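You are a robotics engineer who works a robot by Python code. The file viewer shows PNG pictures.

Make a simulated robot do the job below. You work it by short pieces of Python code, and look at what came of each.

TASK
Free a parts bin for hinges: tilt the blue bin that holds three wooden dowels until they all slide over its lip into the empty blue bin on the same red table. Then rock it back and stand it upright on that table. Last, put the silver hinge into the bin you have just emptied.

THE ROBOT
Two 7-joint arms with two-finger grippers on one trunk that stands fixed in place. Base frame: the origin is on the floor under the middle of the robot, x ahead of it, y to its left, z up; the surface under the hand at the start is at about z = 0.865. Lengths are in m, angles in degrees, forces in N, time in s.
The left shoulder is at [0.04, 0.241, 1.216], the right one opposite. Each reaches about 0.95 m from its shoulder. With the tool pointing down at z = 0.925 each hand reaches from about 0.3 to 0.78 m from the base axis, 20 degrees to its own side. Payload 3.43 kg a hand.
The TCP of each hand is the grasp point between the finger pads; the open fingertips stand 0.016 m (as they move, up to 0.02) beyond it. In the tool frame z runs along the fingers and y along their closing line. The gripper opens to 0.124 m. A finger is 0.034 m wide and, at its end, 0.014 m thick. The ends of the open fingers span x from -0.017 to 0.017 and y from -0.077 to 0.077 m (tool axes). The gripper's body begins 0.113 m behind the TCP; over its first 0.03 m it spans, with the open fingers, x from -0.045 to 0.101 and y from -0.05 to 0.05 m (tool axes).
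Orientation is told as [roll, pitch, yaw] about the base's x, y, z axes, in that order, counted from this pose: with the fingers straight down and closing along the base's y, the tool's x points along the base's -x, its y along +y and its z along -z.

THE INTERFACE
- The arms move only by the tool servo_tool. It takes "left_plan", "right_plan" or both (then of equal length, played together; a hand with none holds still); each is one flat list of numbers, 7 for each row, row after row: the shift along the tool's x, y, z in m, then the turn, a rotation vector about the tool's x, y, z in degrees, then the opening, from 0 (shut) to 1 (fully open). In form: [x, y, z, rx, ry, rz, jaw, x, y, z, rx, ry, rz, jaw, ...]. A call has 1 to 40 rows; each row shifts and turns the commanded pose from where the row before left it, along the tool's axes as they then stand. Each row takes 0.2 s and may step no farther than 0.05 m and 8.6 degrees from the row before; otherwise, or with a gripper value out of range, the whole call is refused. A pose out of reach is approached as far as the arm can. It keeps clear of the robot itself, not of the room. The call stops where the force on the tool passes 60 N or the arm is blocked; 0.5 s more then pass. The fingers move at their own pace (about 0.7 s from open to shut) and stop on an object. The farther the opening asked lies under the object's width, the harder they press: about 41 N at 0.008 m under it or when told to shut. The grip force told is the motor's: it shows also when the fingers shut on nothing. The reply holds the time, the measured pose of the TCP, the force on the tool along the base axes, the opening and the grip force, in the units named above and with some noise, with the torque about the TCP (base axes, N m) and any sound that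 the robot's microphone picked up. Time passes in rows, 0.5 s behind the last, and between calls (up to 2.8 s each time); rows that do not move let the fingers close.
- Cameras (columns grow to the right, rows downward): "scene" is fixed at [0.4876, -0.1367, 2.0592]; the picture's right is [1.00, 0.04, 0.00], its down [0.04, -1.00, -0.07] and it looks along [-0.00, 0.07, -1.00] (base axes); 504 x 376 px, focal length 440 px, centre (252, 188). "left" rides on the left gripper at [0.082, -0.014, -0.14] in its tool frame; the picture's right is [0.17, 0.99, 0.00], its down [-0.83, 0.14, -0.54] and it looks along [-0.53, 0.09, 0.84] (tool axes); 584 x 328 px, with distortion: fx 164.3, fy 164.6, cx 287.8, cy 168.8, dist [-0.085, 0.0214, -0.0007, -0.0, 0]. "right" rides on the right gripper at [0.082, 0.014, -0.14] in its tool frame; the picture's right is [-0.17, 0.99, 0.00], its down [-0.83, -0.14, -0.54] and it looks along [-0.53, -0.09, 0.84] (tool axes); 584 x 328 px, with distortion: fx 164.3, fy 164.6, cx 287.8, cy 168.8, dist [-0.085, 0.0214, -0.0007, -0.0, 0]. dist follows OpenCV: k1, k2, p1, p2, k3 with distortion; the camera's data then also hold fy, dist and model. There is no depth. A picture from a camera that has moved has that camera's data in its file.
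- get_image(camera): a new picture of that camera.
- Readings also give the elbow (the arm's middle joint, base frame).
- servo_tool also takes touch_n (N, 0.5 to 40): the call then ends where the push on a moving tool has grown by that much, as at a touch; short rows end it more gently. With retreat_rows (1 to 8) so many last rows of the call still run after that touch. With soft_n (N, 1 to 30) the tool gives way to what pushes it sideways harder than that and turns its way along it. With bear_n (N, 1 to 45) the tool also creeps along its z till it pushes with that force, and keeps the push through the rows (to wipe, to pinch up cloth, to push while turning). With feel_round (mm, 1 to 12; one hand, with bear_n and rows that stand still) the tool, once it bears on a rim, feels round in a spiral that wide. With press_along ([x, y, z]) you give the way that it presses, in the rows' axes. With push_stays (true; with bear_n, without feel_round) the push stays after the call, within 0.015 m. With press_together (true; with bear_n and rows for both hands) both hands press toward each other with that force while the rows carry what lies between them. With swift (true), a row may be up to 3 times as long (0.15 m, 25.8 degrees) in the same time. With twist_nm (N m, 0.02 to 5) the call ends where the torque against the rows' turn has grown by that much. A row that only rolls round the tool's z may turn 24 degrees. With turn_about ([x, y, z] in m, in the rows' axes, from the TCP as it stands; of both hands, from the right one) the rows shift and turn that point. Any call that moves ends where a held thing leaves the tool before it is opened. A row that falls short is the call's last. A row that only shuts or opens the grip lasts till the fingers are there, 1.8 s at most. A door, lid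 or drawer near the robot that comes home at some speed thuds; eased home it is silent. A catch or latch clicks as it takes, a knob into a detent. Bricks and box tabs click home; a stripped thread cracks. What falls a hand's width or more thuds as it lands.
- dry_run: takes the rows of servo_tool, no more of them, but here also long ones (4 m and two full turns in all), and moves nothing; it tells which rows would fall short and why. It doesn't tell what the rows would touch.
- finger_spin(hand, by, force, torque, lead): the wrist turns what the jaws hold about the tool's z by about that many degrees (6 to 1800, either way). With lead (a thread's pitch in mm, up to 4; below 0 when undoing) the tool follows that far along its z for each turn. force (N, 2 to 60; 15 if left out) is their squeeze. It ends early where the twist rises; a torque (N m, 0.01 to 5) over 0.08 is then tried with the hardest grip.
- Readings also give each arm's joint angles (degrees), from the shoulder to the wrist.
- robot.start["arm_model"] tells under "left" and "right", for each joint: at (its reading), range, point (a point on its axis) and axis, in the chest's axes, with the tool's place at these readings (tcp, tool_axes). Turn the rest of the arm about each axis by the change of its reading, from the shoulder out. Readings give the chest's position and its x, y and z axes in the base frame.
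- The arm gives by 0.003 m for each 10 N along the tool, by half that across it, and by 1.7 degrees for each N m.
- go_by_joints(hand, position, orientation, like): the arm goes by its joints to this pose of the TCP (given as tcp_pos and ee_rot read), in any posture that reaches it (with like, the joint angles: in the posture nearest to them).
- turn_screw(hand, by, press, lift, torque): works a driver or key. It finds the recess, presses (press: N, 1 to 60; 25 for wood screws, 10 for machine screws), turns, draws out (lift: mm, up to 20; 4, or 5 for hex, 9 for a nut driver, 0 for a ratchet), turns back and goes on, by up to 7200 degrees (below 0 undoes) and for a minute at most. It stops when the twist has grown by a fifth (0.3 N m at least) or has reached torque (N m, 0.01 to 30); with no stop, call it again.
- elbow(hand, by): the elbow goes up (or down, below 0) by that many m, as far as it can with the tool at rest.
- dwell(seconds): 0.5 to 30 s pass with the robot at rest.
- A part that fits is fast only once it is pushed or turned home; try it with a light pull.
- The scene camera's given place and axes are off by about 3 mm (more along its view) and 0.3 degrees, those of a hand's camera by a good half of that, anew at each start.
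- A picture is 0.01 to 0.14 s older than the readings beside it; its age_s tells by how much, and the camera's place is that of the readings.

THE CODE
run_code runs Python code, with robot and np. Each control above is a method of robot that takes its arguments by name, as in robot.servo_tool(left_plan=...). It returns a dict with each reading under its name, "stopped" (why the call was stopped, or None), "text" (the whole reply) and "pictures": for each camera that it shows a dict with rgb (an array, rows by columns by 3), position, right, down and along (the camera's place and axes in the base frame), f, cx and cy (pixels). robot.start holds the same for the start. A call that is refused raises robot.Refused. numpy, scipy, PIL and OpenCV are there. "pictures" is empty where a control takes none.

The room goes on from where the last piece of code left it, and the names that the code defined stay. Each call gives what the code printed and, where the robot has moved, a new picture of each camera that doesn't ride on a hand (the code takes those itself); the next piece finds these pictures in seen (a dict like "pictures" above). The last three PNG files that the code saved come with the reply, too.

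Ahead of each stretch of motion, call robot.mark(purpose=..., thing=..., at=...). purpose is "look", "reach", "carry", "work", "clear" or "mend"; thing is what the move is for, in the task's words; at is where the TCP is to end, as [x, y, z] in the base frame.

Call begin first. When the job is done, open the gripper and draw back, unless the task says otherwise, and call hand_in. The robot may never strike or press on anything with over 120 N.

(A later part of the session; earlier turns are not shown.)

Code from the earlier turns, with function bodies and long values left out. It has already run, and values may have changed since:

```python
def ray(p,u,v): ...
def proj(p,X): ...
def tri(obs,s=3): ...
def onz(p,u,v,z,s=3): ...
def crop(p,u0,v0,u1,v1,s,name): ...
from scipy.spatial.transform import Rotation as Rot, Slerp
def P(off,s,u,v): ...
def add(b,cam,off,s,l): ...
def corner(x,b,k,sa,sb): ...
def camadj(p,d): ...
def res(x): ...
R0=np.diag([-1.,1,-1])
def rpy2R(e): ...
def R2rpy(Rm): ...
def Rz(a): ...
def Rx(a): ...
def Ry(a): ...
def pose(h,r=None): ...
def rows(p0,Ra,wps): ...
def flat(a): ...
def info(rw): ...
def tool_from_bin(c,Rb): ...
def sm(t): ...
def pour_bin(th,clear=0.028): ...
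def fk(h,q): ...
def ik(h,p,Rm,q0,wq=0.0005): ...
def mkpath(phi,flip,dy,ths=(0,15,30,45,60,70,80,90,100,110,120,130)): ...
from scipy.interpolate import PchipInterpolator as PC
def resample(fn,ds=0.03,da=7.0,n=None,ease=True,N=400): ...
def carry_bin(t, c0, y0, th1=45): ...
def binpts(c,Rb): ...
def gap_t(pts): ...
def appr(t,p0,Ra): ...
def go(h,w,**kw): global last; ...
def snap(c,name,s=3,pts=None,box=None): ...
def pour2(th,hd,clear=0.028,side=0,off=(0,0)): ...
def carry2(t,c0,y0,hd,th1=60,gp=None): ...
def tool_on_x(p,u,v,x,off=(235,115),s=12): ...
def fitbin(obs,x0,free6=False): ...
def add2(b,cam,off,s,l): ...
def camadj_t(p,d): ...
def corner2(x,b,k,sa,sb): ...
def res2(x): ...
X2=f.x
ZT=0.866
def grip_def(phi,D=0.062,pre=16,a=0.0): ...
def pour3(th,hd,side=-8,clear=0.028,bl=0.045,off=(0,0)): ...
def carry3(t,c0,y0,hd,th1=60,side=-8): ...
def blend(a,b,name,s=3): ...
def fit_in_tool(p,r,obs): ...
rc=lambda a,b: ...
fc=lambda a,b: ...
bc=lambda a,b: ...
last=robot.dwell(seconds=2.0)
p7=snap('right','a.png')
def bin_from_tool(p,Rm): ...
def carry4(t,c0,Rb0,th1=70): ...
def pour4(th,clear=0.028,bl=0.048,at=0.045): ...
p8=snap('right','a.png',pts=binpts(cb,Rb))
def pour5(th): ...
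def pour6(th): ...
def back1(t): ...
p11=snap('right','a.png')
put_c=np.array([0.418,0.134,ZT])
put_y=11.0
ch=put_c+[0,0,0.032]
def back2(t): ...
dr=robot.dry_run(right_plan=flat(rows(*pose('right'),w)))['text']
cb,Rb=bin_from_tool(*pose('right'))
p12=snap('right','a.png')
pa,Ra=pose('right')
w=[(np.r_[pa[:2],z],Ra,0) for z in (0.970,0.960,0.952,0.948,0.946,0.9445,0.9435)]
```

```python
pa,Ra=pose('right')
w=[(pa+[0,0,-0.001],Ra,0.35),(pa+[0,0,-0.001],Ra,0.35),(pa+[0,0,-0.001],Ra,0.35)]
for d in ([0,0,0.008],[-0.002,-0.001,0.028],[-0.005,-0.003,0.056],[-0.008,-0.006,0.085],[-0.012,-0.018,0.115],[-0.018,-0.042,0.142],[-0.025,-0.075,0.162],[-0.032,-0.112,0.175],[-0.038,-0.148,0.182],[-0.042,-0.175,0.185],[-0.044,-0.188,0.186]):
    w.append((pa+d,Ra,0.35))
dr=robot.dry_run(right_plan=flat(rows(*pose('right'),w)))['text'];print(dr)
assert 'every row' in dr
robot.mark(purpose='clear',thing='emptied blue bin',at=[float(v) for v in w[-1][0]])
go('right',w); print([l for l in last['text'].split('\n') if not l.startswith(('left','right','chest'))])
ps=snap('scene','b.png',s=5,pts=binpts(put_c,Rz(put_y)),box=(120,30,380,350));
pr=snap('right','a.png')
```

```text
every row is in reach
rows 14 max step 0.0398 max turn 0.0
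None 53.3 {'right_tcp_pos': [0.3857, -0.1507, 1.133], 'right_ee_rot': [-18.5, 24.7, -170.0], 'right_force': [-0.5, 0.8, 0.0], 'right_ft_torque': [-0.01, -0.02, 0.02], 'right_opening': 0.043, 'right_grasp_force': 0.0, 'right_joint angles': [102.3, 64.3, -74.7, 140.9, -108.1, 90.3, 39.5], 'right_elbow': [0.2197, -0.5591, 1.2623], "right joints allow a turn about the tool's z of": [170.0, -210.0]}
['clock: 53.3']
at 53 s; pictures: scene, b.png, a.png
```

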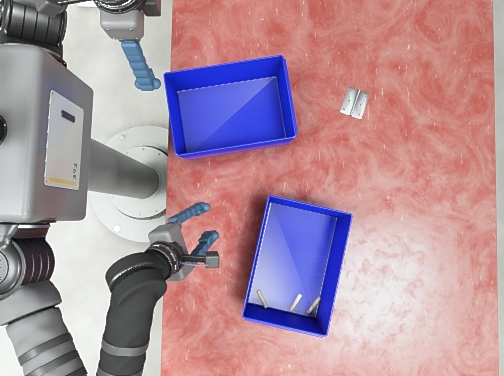

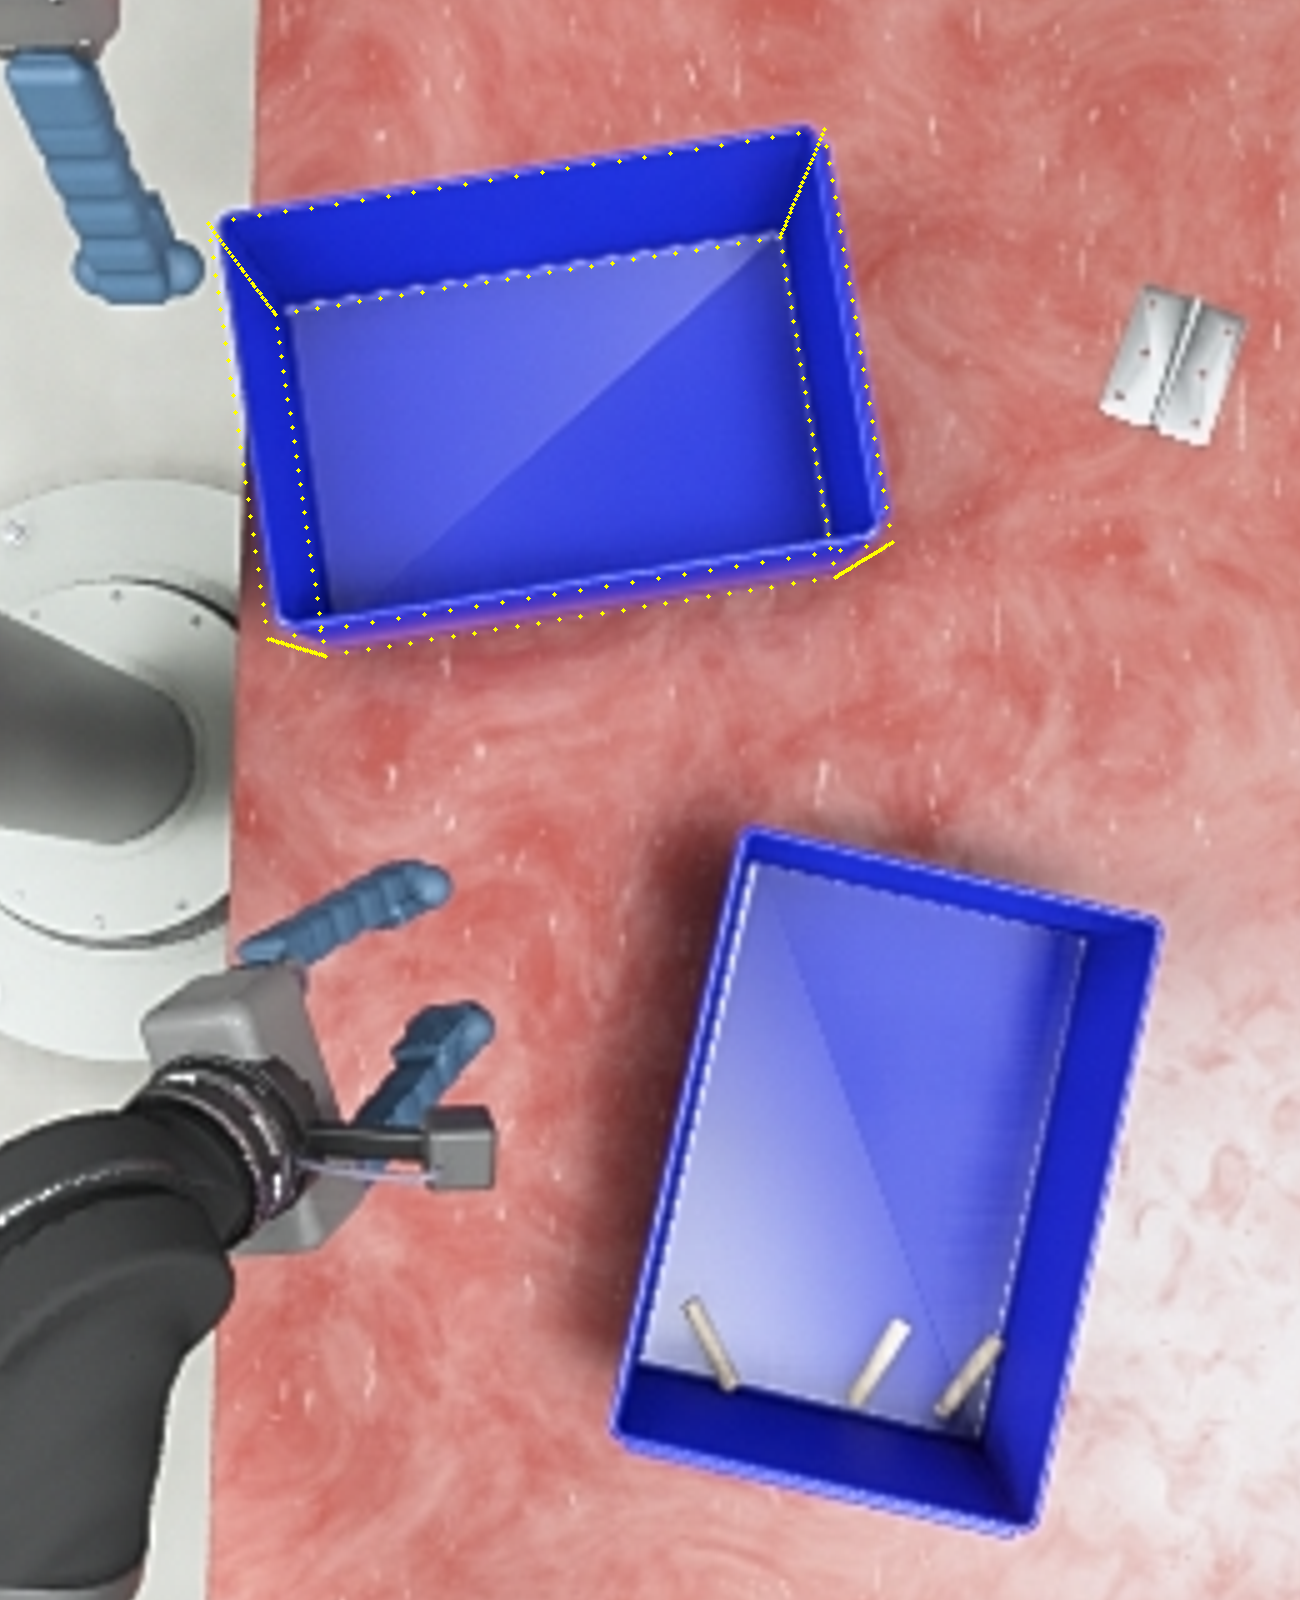

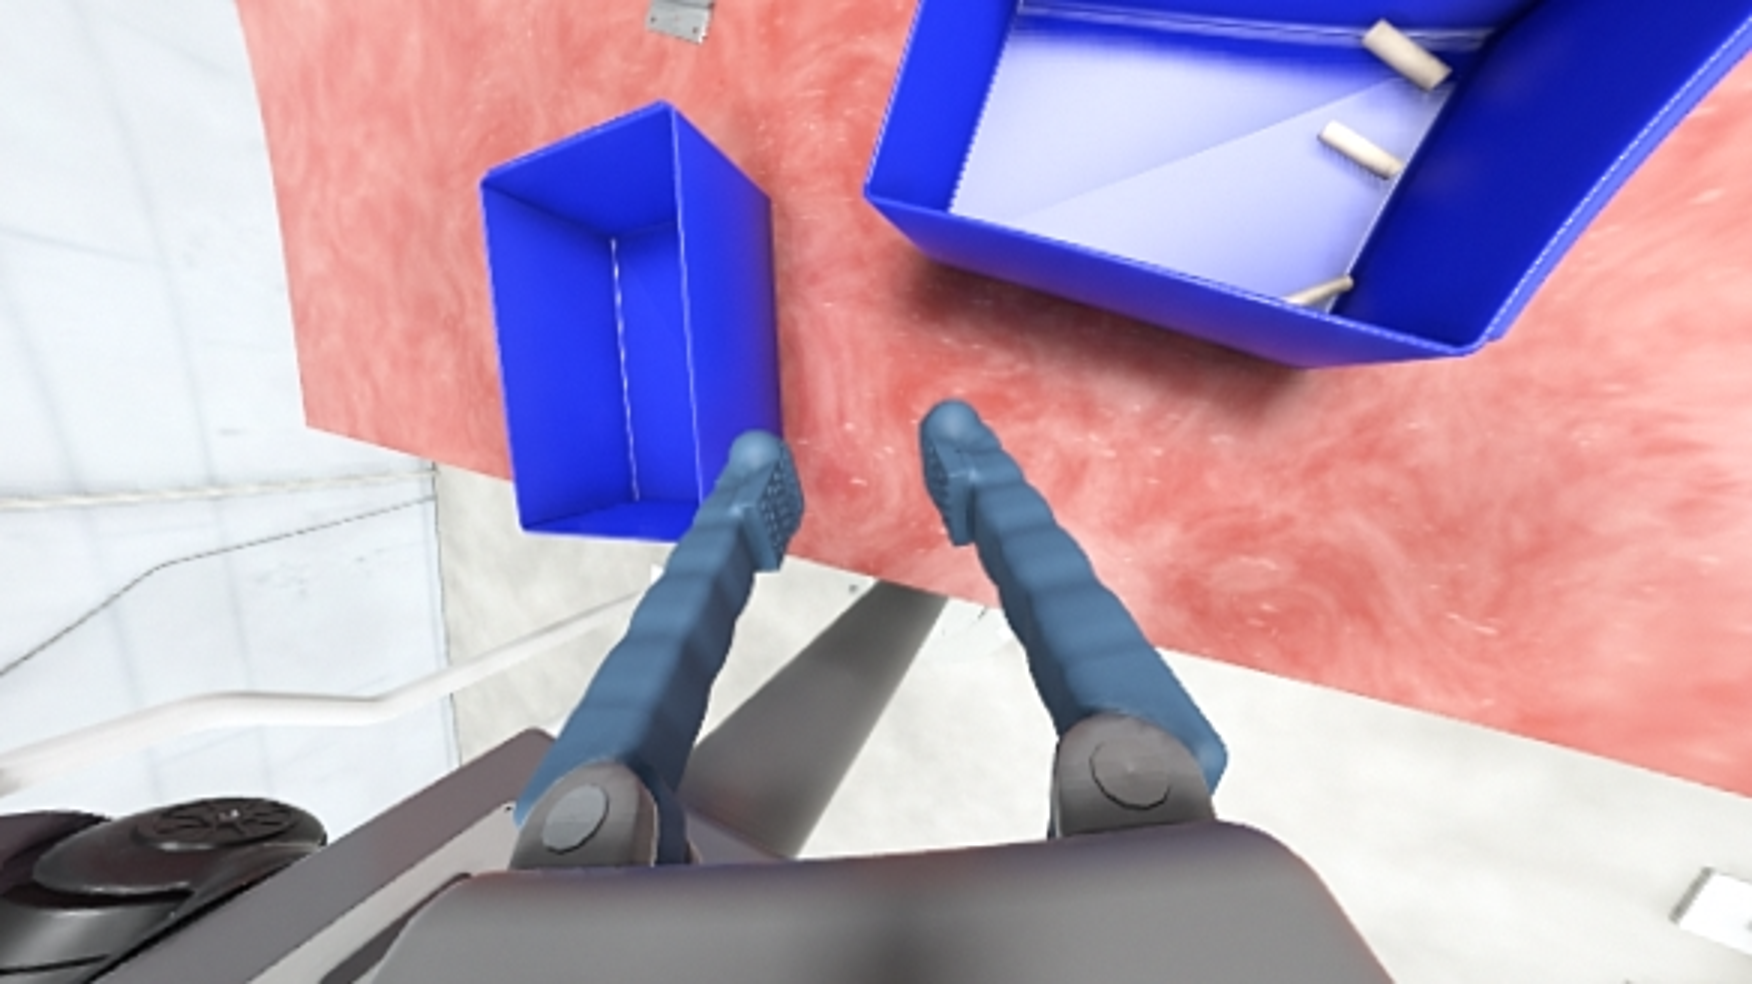

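```python
psc=camadj(ps,X2[12:18])
hc=np.array([onz(psc,330*16+u,80*16+v,ZT+0.002,16) for u,v in [(298,105),(635,215),(505,635),(155,510)]]); print(hc.mean(0))
hin=np.r_[hc.mean(0)[:2],ZT]
Rh=Rz(-17)@Ry(-10)@Rz(180)@R0
ph=hin+[0,0,0.004]-0.017*Rh[:,2]+0.002*Rz(-17)[:,0]; ph[2]=ZT+0.0225
pre=ph-0.075*Rh[:,2]; print(ph,pre)
p0,Ra=pose('left')
k=PC([0,0.4,0.75,1],[p0,[0.50,0.168,1.245],[0.675,0.188,1.085],pre])
def ap(t):
    return k(t),Rz(-17)@Ry(-10*sm(t*1.5))@Rz(19.5+(180-19.5)*min(1,t*1.04))@R0,1-0.2*sm((t-0.4)/0.4)
w=resample(ap,ds=0.035,da=8)
dr=robot.dry_run(left_plan=flat(rows(p0,Ra,w+[(ph-[0,0,0.004],Rh,0.8)])))['text'];print(dr)
assert 'every row' in dr
robot.mark(purpose='reach',thing='silver hinge',at=[float(v) for v in ph])
go('left',w)
hp=np.concatenate([np.linspace(hc[i],hc[i-1],8) for i in range(4)])
pl=snap('left','a.png',pts=hp)
crop(pl,220,70,380,200,9,'b.png')
```

```text
[0.7546 0.1888 0.868 ]
[0.7537 0.1891 0.8885] [0.7413 0.1929 0.9624]
every row is in reach
rows 23 max step 0.0338 max turn 7.85
None 58.4 {'left_tcp_pos': [0.7423, 0.1953, 0.9619], 'left_ee_rot': [-0.1, 10.0, 162.8], 'left_force': [-0.4, -0.4, -0.1], 'left_ft_torque': [-0.01, 0.03, 0.0], 'left_opening': 0.0995, 'left_grasp_force': 0.1, 'left_joint angles': [87.6, 20.1, -86.5, 48.7, -125.0, 97.0, -18.0], 'left_elbow': [0.3943, 0.3383, 1.2039], "left joints allow a turn about the tool's z of": [150.0, -200.0]}
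at 58 s; pictures: scene, a.png, b.png
```

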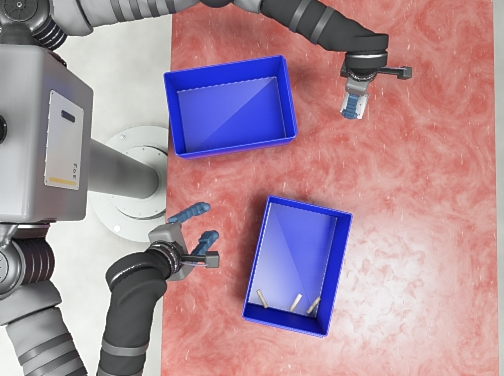

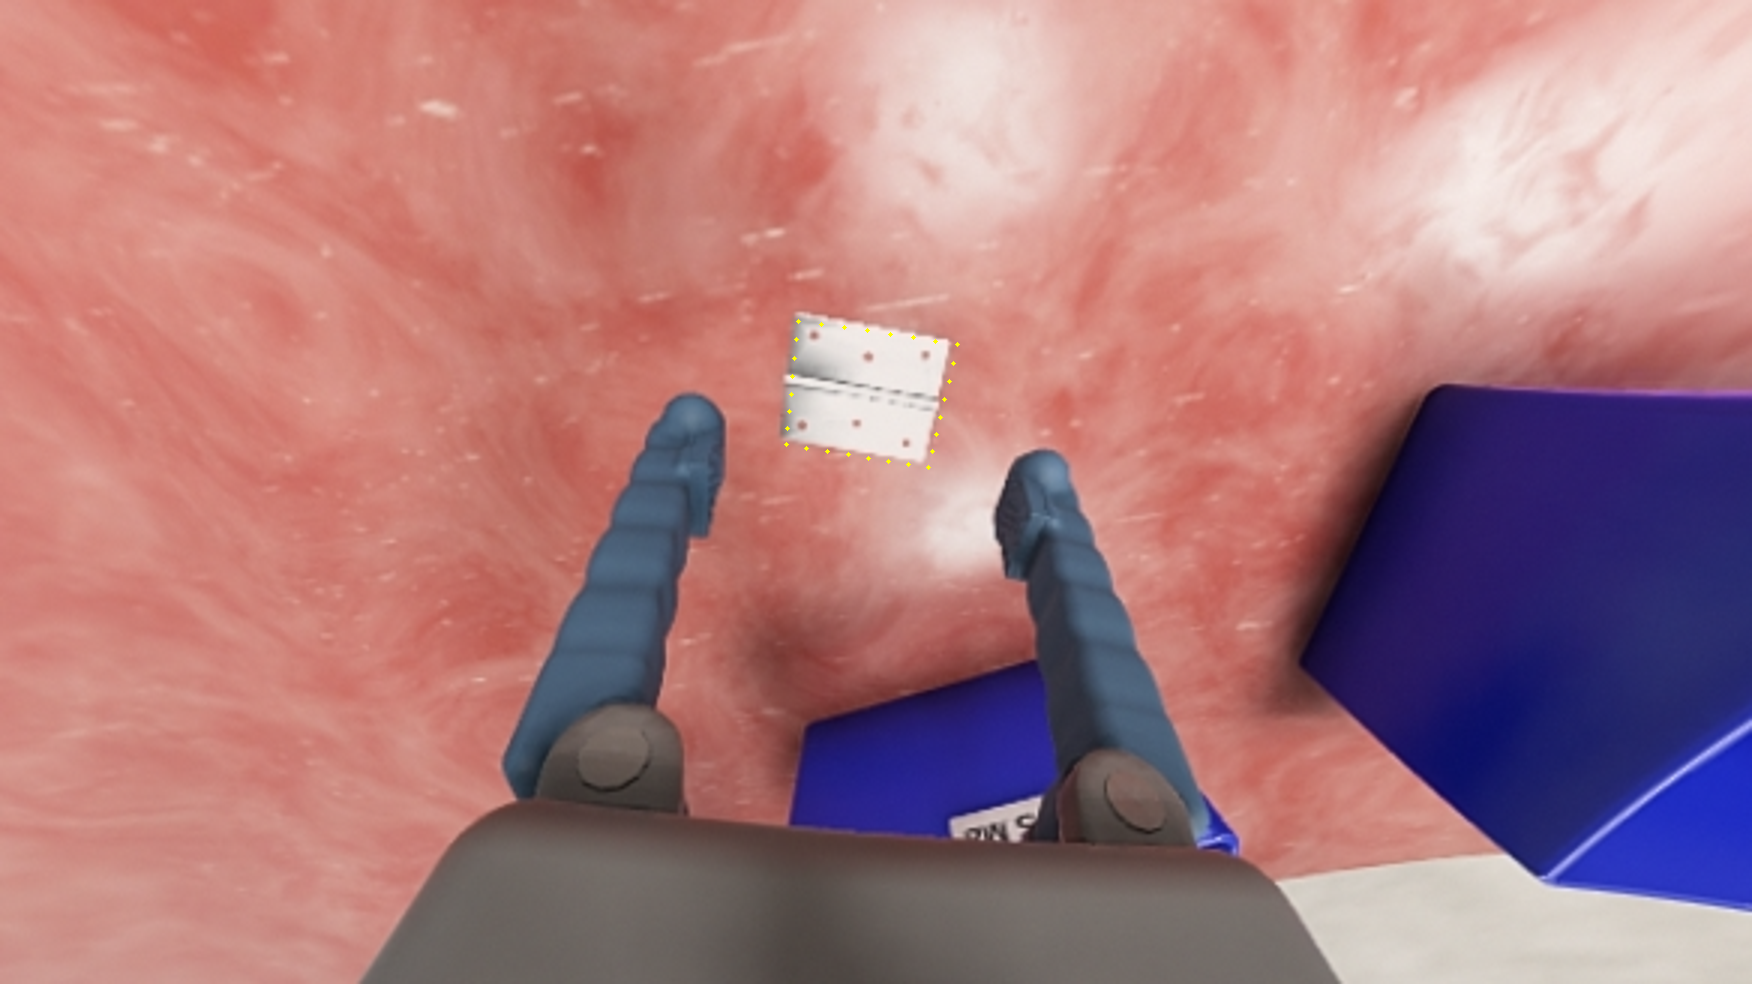

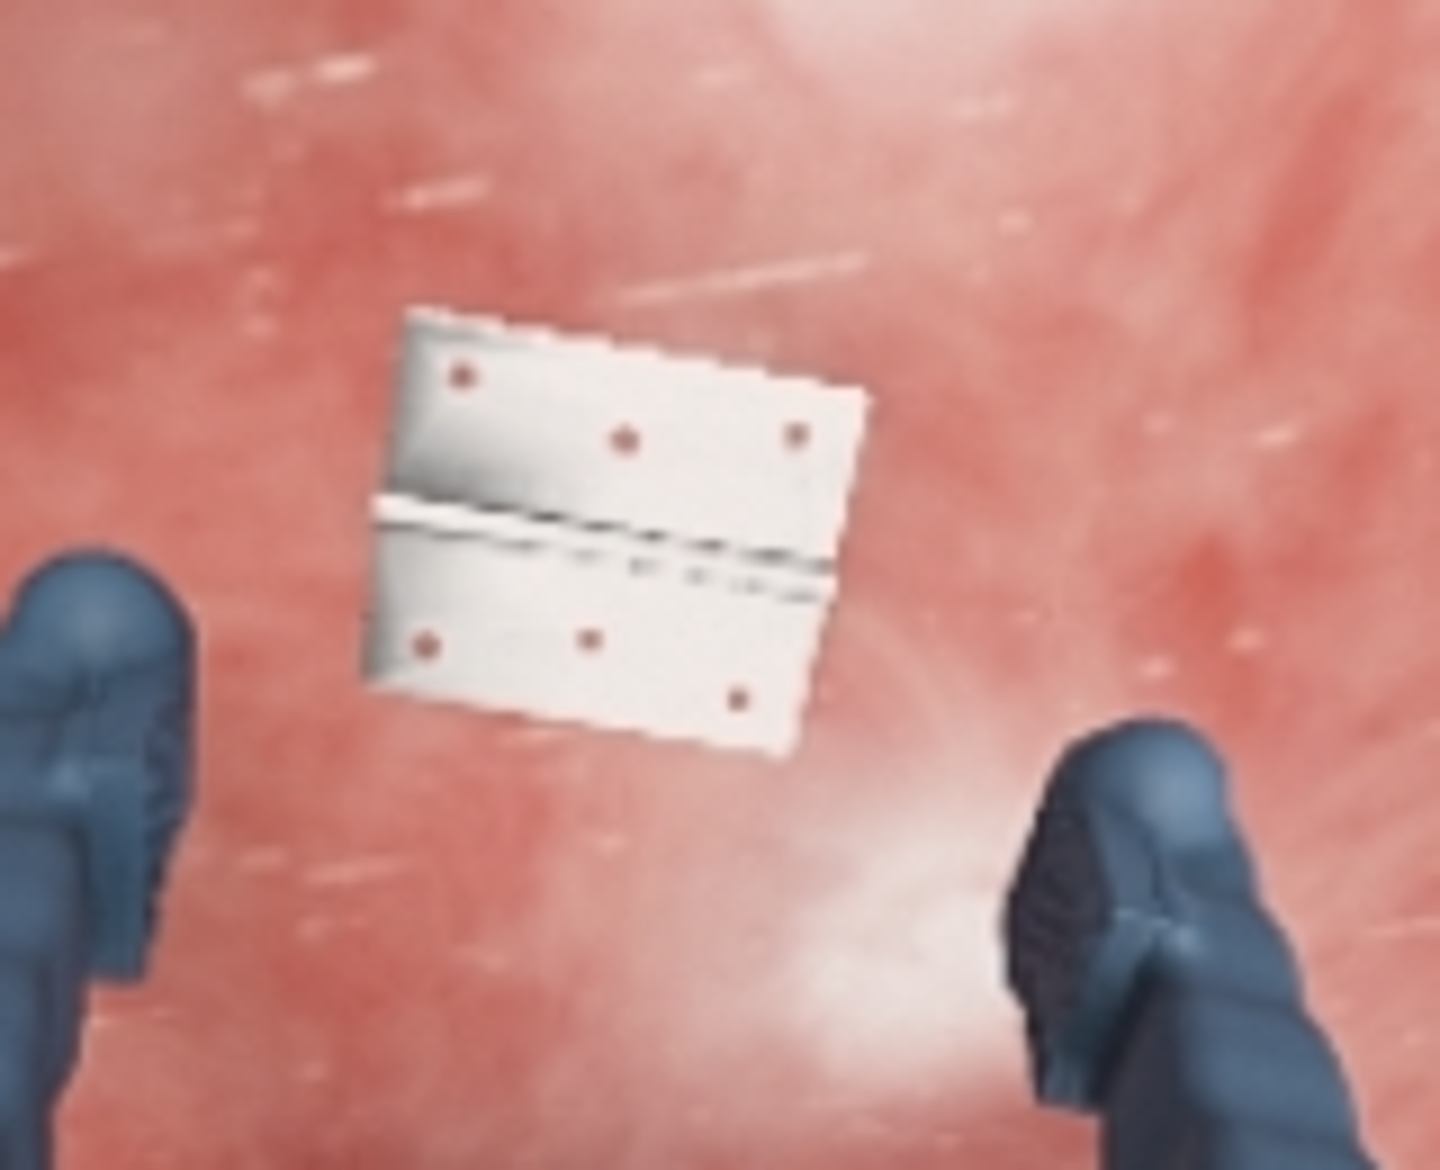

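```python
plc=camadj_t(pl,X2[18:24])
hp4=[(405,303),(872,392),(792,760),(360,685)]; sp4=[(635,215),(505,635),(155,510),(298,105)]
for cam in (pl,plc):
    c4=np.array([onz(cam,220*9+u,70*9+v,ZT+0.002,9) for u,v in hp4]); d=(c4[0]-c4[1]+c4[3]-c4[2])/2
    print(c4.mean(0),np.linalg.norm(d),np.degrees(np.arctan2(d[1],d[0])))
for (u,v),(a,b) in zip(hp4,sp4):
    print(tri([(plc,(220*9+u)/9*3,(70*9+v)/9*3),(psc,(330*16+a)/16*3,(80*16+b)/16*3)]))
for tilt in (4,5,6,7):
    Rh=Rz(-17)@Ry(-tilt)@Rz(180)@R0
    ph=np.array([0.7565,0.1905,ZT])-0.017*Rh[:,2]+0.004*Rz(-17)[:,0]; ph[2]=ZT+0.017
    print(tilt,ik('left',ph,Rh,np.array(last['left_joint angles'])),robot.dry_run(left_plan=flat(rows(*pose('left'),[(ph,Rh,0.8)])))['text'])
```

```text
[0.758 0.191 0.868] 0.07538500260695452 71.75164384657076
[0.7584 0.1919 0.868 ] 0.07573702518651419 71.83241150003305
(array([0.7995, 0.2208, 0.8514]), [0.0008, 0.0008])
(array([0.7759, 0.1449, 0.859 ]), [0.0002, 0.0002])
(array([0.7146, 0.1641, 0.8614]), [0.0003, 0.0003])
(array([0.7384, 0.2381, 0.8577]), [0.0011, 0.0011])
4 (array([  82.2958,    1.3234,  -85.6509,   10.9076, -123.0292,   93.1622,
        -35.284 ]), np.float64(0.05999487864198211)) left hand would fall short: row 1 (row 1: the arm is stretched; short by 0.009 m and 1.0 degrees; no clear posture reaches the last pose from here; it does with the tool turned by [-4.0, -14.0, 0.0] degrees about the base axes)
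5 (array([  82.2247,    1.6741,  -85.4487,   11.4713, -122.8865,   92.6784,
        -34.9084]), np.float64(0.032299385146106474)) every row is in reach
6 (array([  82.0649,    3.3679,  -85.4977,   14.8574, -122.8493,   92.2319,
        -33.0402]), np.float64(0.00785943296455818)) every row is in reach
7 (array([  81.7439,    7.0915,  -85.6995,   22.5141, -123.1485,   91.4593,
        -28.7298]), np.float64(0.002260204978218915)) every row is in reach
at 58 s; pictures: scene
```

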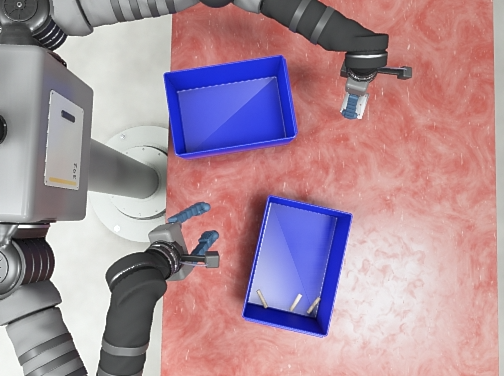

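```python
Rh=Rz(-18)@Ry(-7.5)@Rz(180)@R0
ph=np.array([0.7565,0.191,ZT])-0.017*Rh[:,2]+0.003*Rz(-18)[:,0]; ph[2]=0.895
p0,Ra=pose('left'); sl=Slerp([0,1],Rot.from_matrix([Ra,Rh]))
w=[]
for s in (0.15,0.45,0.75,0.93,1):
    sx=min(1,s*1.2); w.append((np.r_[p0[:2]+(ph[:2]-p0[:2])*sx,p0[2]+(ph[2]-p0[2])*s],sl(sx).as_matrix(),0.75))
robot.mark(purpose='reach',thing='silver hinge',at=[float(ph[0]),float(ph[1]),0.886])
go('left',w)
p0,Ra=pose('left')
if last['stopped'] is None:
    go('left',[(np.r_[ph[:2],z],Rh,0.75) for z in np.arange(p0[2]-0.002,0.8785,-0.002)],touch_n=2.5)
pl=snap('left','a.png'); crop(pl,205,90,385,220,8,'b.png')
```

```text
rows 5 max step 0.0208 max turn 0.95
None 60.1 {'left_tcp_pos': [0.7552, 0.1885, 0.8951], 'left_ee_rot': [0.2, 7.5, 162.1], 'left_force': [-0.1, 0.0, -0.6], 'left_ft_torque': [0.03, -0.02, 0.03], 'left_opening': 0.0923, 'left_grasp_force': 0.0, 'left_joint angles': [82.7, 11.3, -86.6, 31.1, -122.9, 92.2, -25.5], 'left_elbow': [0.4023, 0.2856, 1.1714], "left joints allow a turn about the tool's z of": [140.0, -200.0]}
rows 8 max step 0.0036 max turn 0.21
stopped in row 8 (left hand): the force on the tool changed by as much as was asked; the commanded pose now lies on the row's line, as far along as the tool got 62.1 {'left_tcp_pos': [0.7568, 0.1913, 0.8866], 'left_ee_rot': [0.1, 7.5, 162.1], 'left_force': [-1.3, -1.0, 0.5], 'left_ft_torque': [0.07, 0.01, 0.02], 'left_opening': 0.0923, 'left_grasp_force': 0.0, 'left_joint angles': [81.9, 10.1, -86.5, 28.1, -122.5, 91.1, -26.7], 'left_elbow': [0.3996, 0.2736, 1.1661], "left joints allow a turn about the tool's z of": [140.0, -200.0]}
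at 62 s; pictures: scene, a.png, b.png
```

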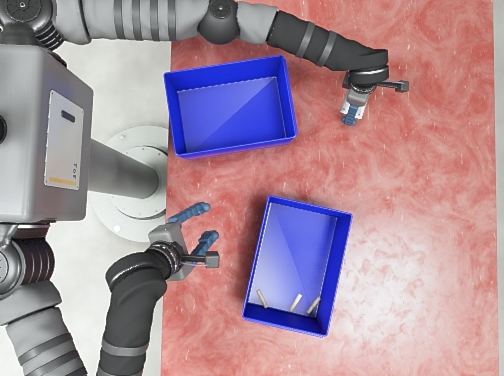

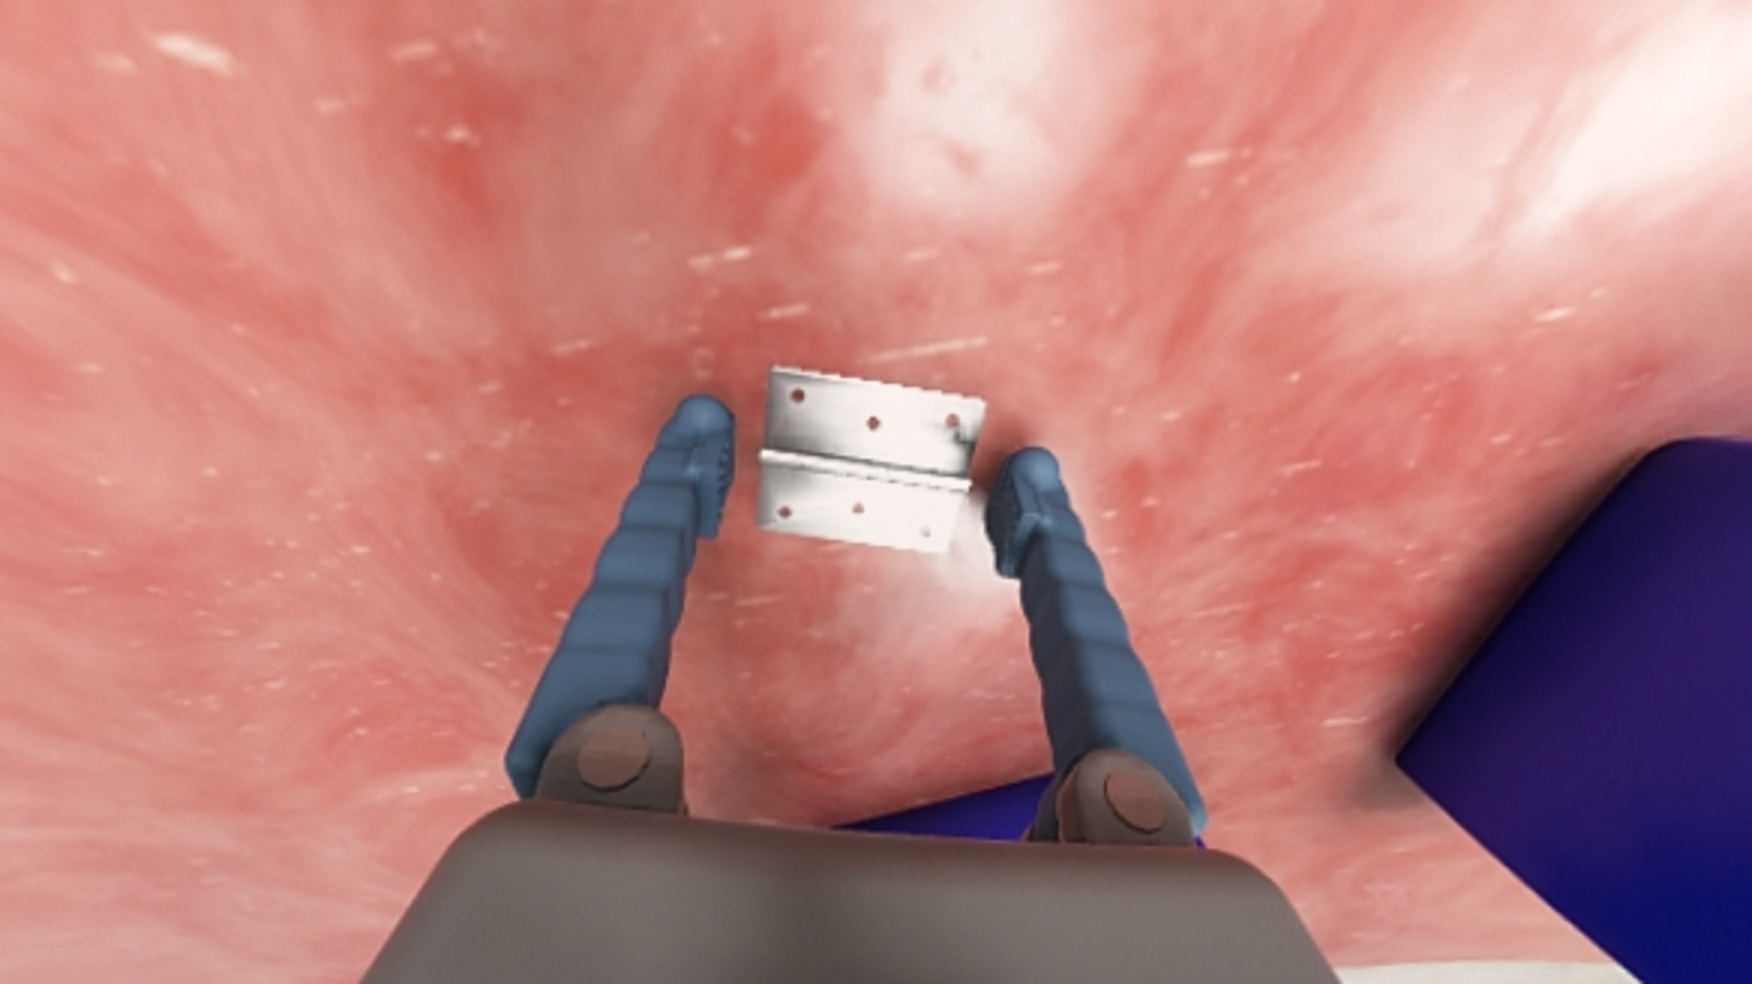

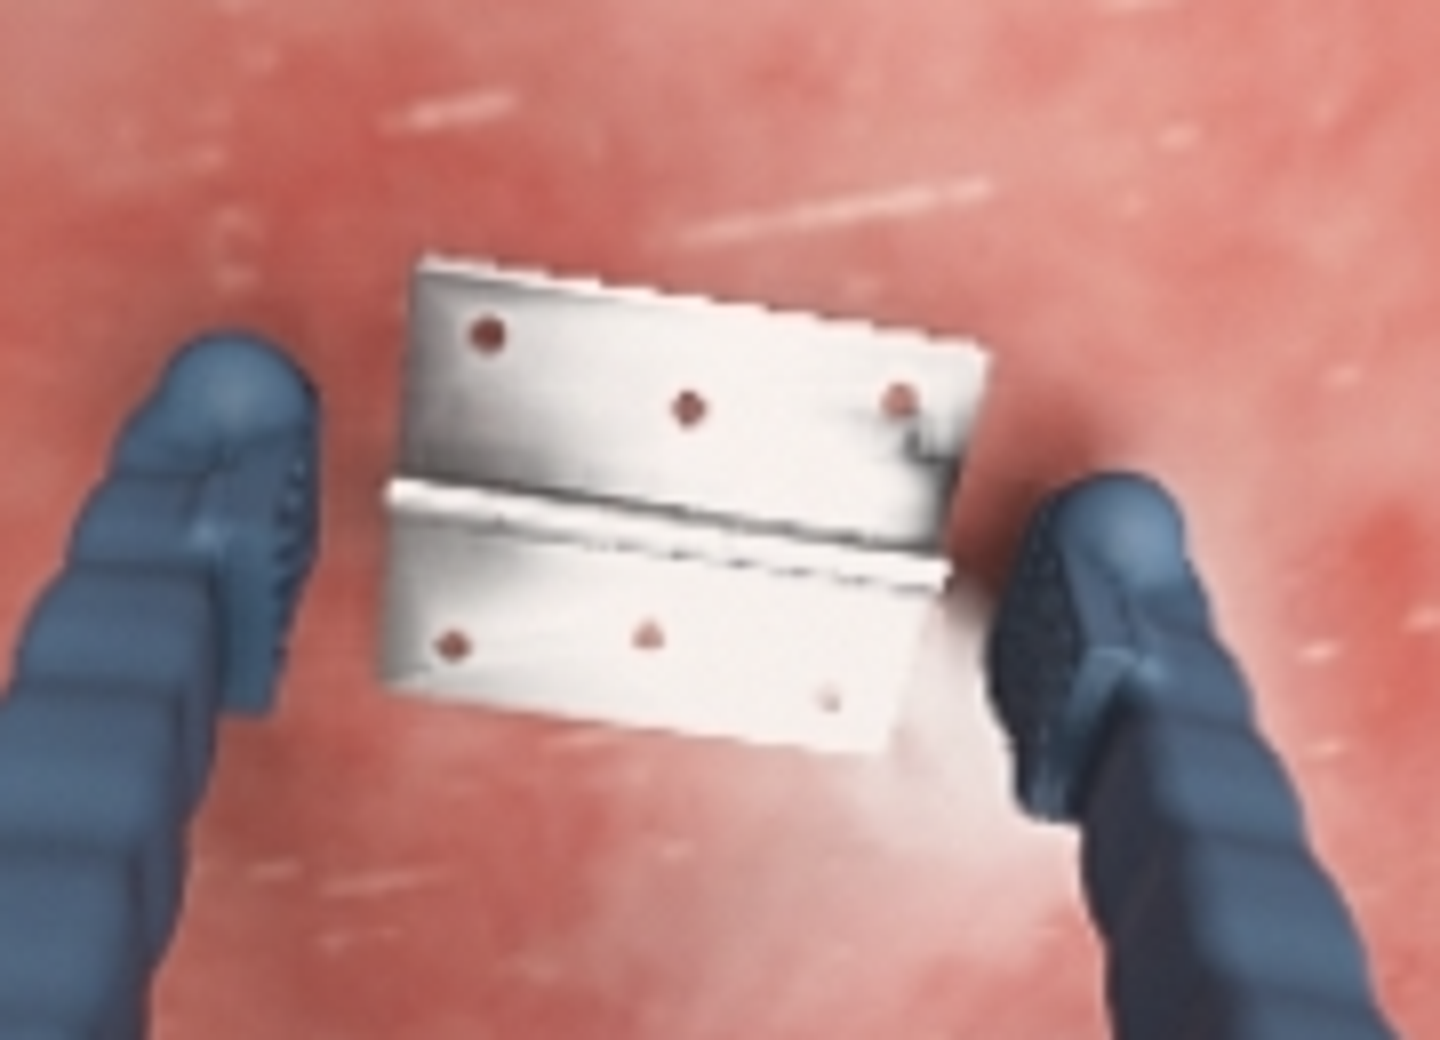

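```python
p0,Ra=pose('left'); JH=0.066/0.124
robot.mark(purpose='reach',thing='silver hinge',at=[float(v) for v in p0])
go('left',[(p0+[0,0,0.0003],Ra,JH)]*3)
pl1=snap('left','a.png'); crop(pl1,205,90,385,220,8,'a.png')
```

```text
rows 3 max step 0.0003 max turn 0.0
None 63.3 {'left_tcp_pos': [0.7571, 0.1939, 0.8858], 'left_ee_rot': [0.0, 7.5, 162.3], 'left_force': [-0.7, -0.2, 0.4], 'left_mean force': [-0.06, -0.65, 0.38], 'left_ft_torque': [0.02, 0.0, 0.0], 'left_opening': 0.0751, 'left_grasp_force': 33.5, 'left_joint angles': [82.0, 10.4, -86.6, 28.5, -122.6, 91.1, -26.7], 'left_elbow': [0.4063, 0.2776, 1.1671], "left joints allow a turn about the tool's z of": [140.0, -200.0]}
at 63 s; pictures: scene, a.png
```

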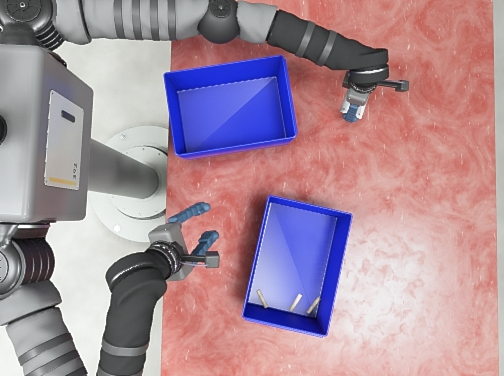

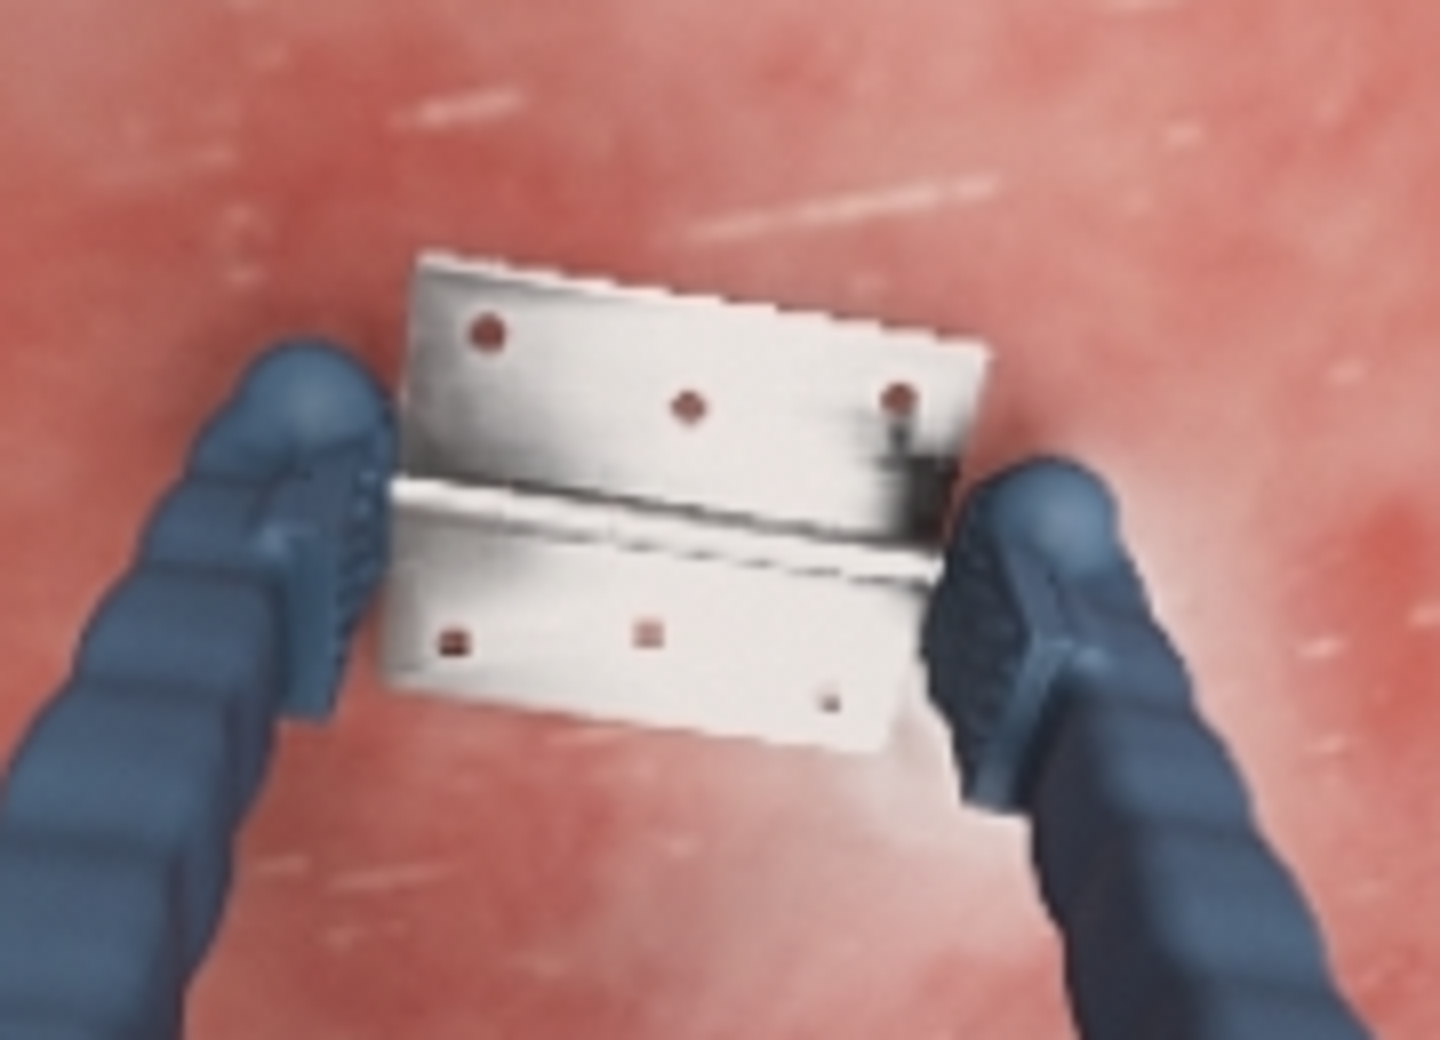

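```python
p0,Ra=pose('left'); z_pick=p0[2]; R_pick=Ra
robot.mark(purpose='carry',thing='silver hinge',at=[0.405,0.133,0.892])
go('left',[(p0+d,Ra,JH) for d in ([0,0,0.003],[-0.0005,0,0.010],[-0.001,0,0.018],[-0.002,0,0.024])])
pl2=snap('left','a.png'); crop(pl2,205,90,385,220,8,'a.png'); blend(pl1,pl2,'b.png')
```

```text
rows 4 max step 0.008 max turn 0.0
None 64.8 {'left_tcp_pos': [0.7549, 0.1917, 0.9098], 'left_ee_rot': [0.1, 7.5, 162.3], 'left_force': [-0.3, 0.3, -1.4], 'left_ft_torque': [-0.05, -0.02, 0.0], 'left_opening': 0.0751, 'left_grasp_force': 33.2, 'left_joint angles': [84.0, 12.4, -87.2, 32.9, -122.8, 93.5, -25.2], 'left_elbow': [0.4018, 0.2907, 1.1792], "left joints allow a turn about the tool's z of": [150.0, -200.0]}
at 65 s; pictures: scene, a.png, b.png
```

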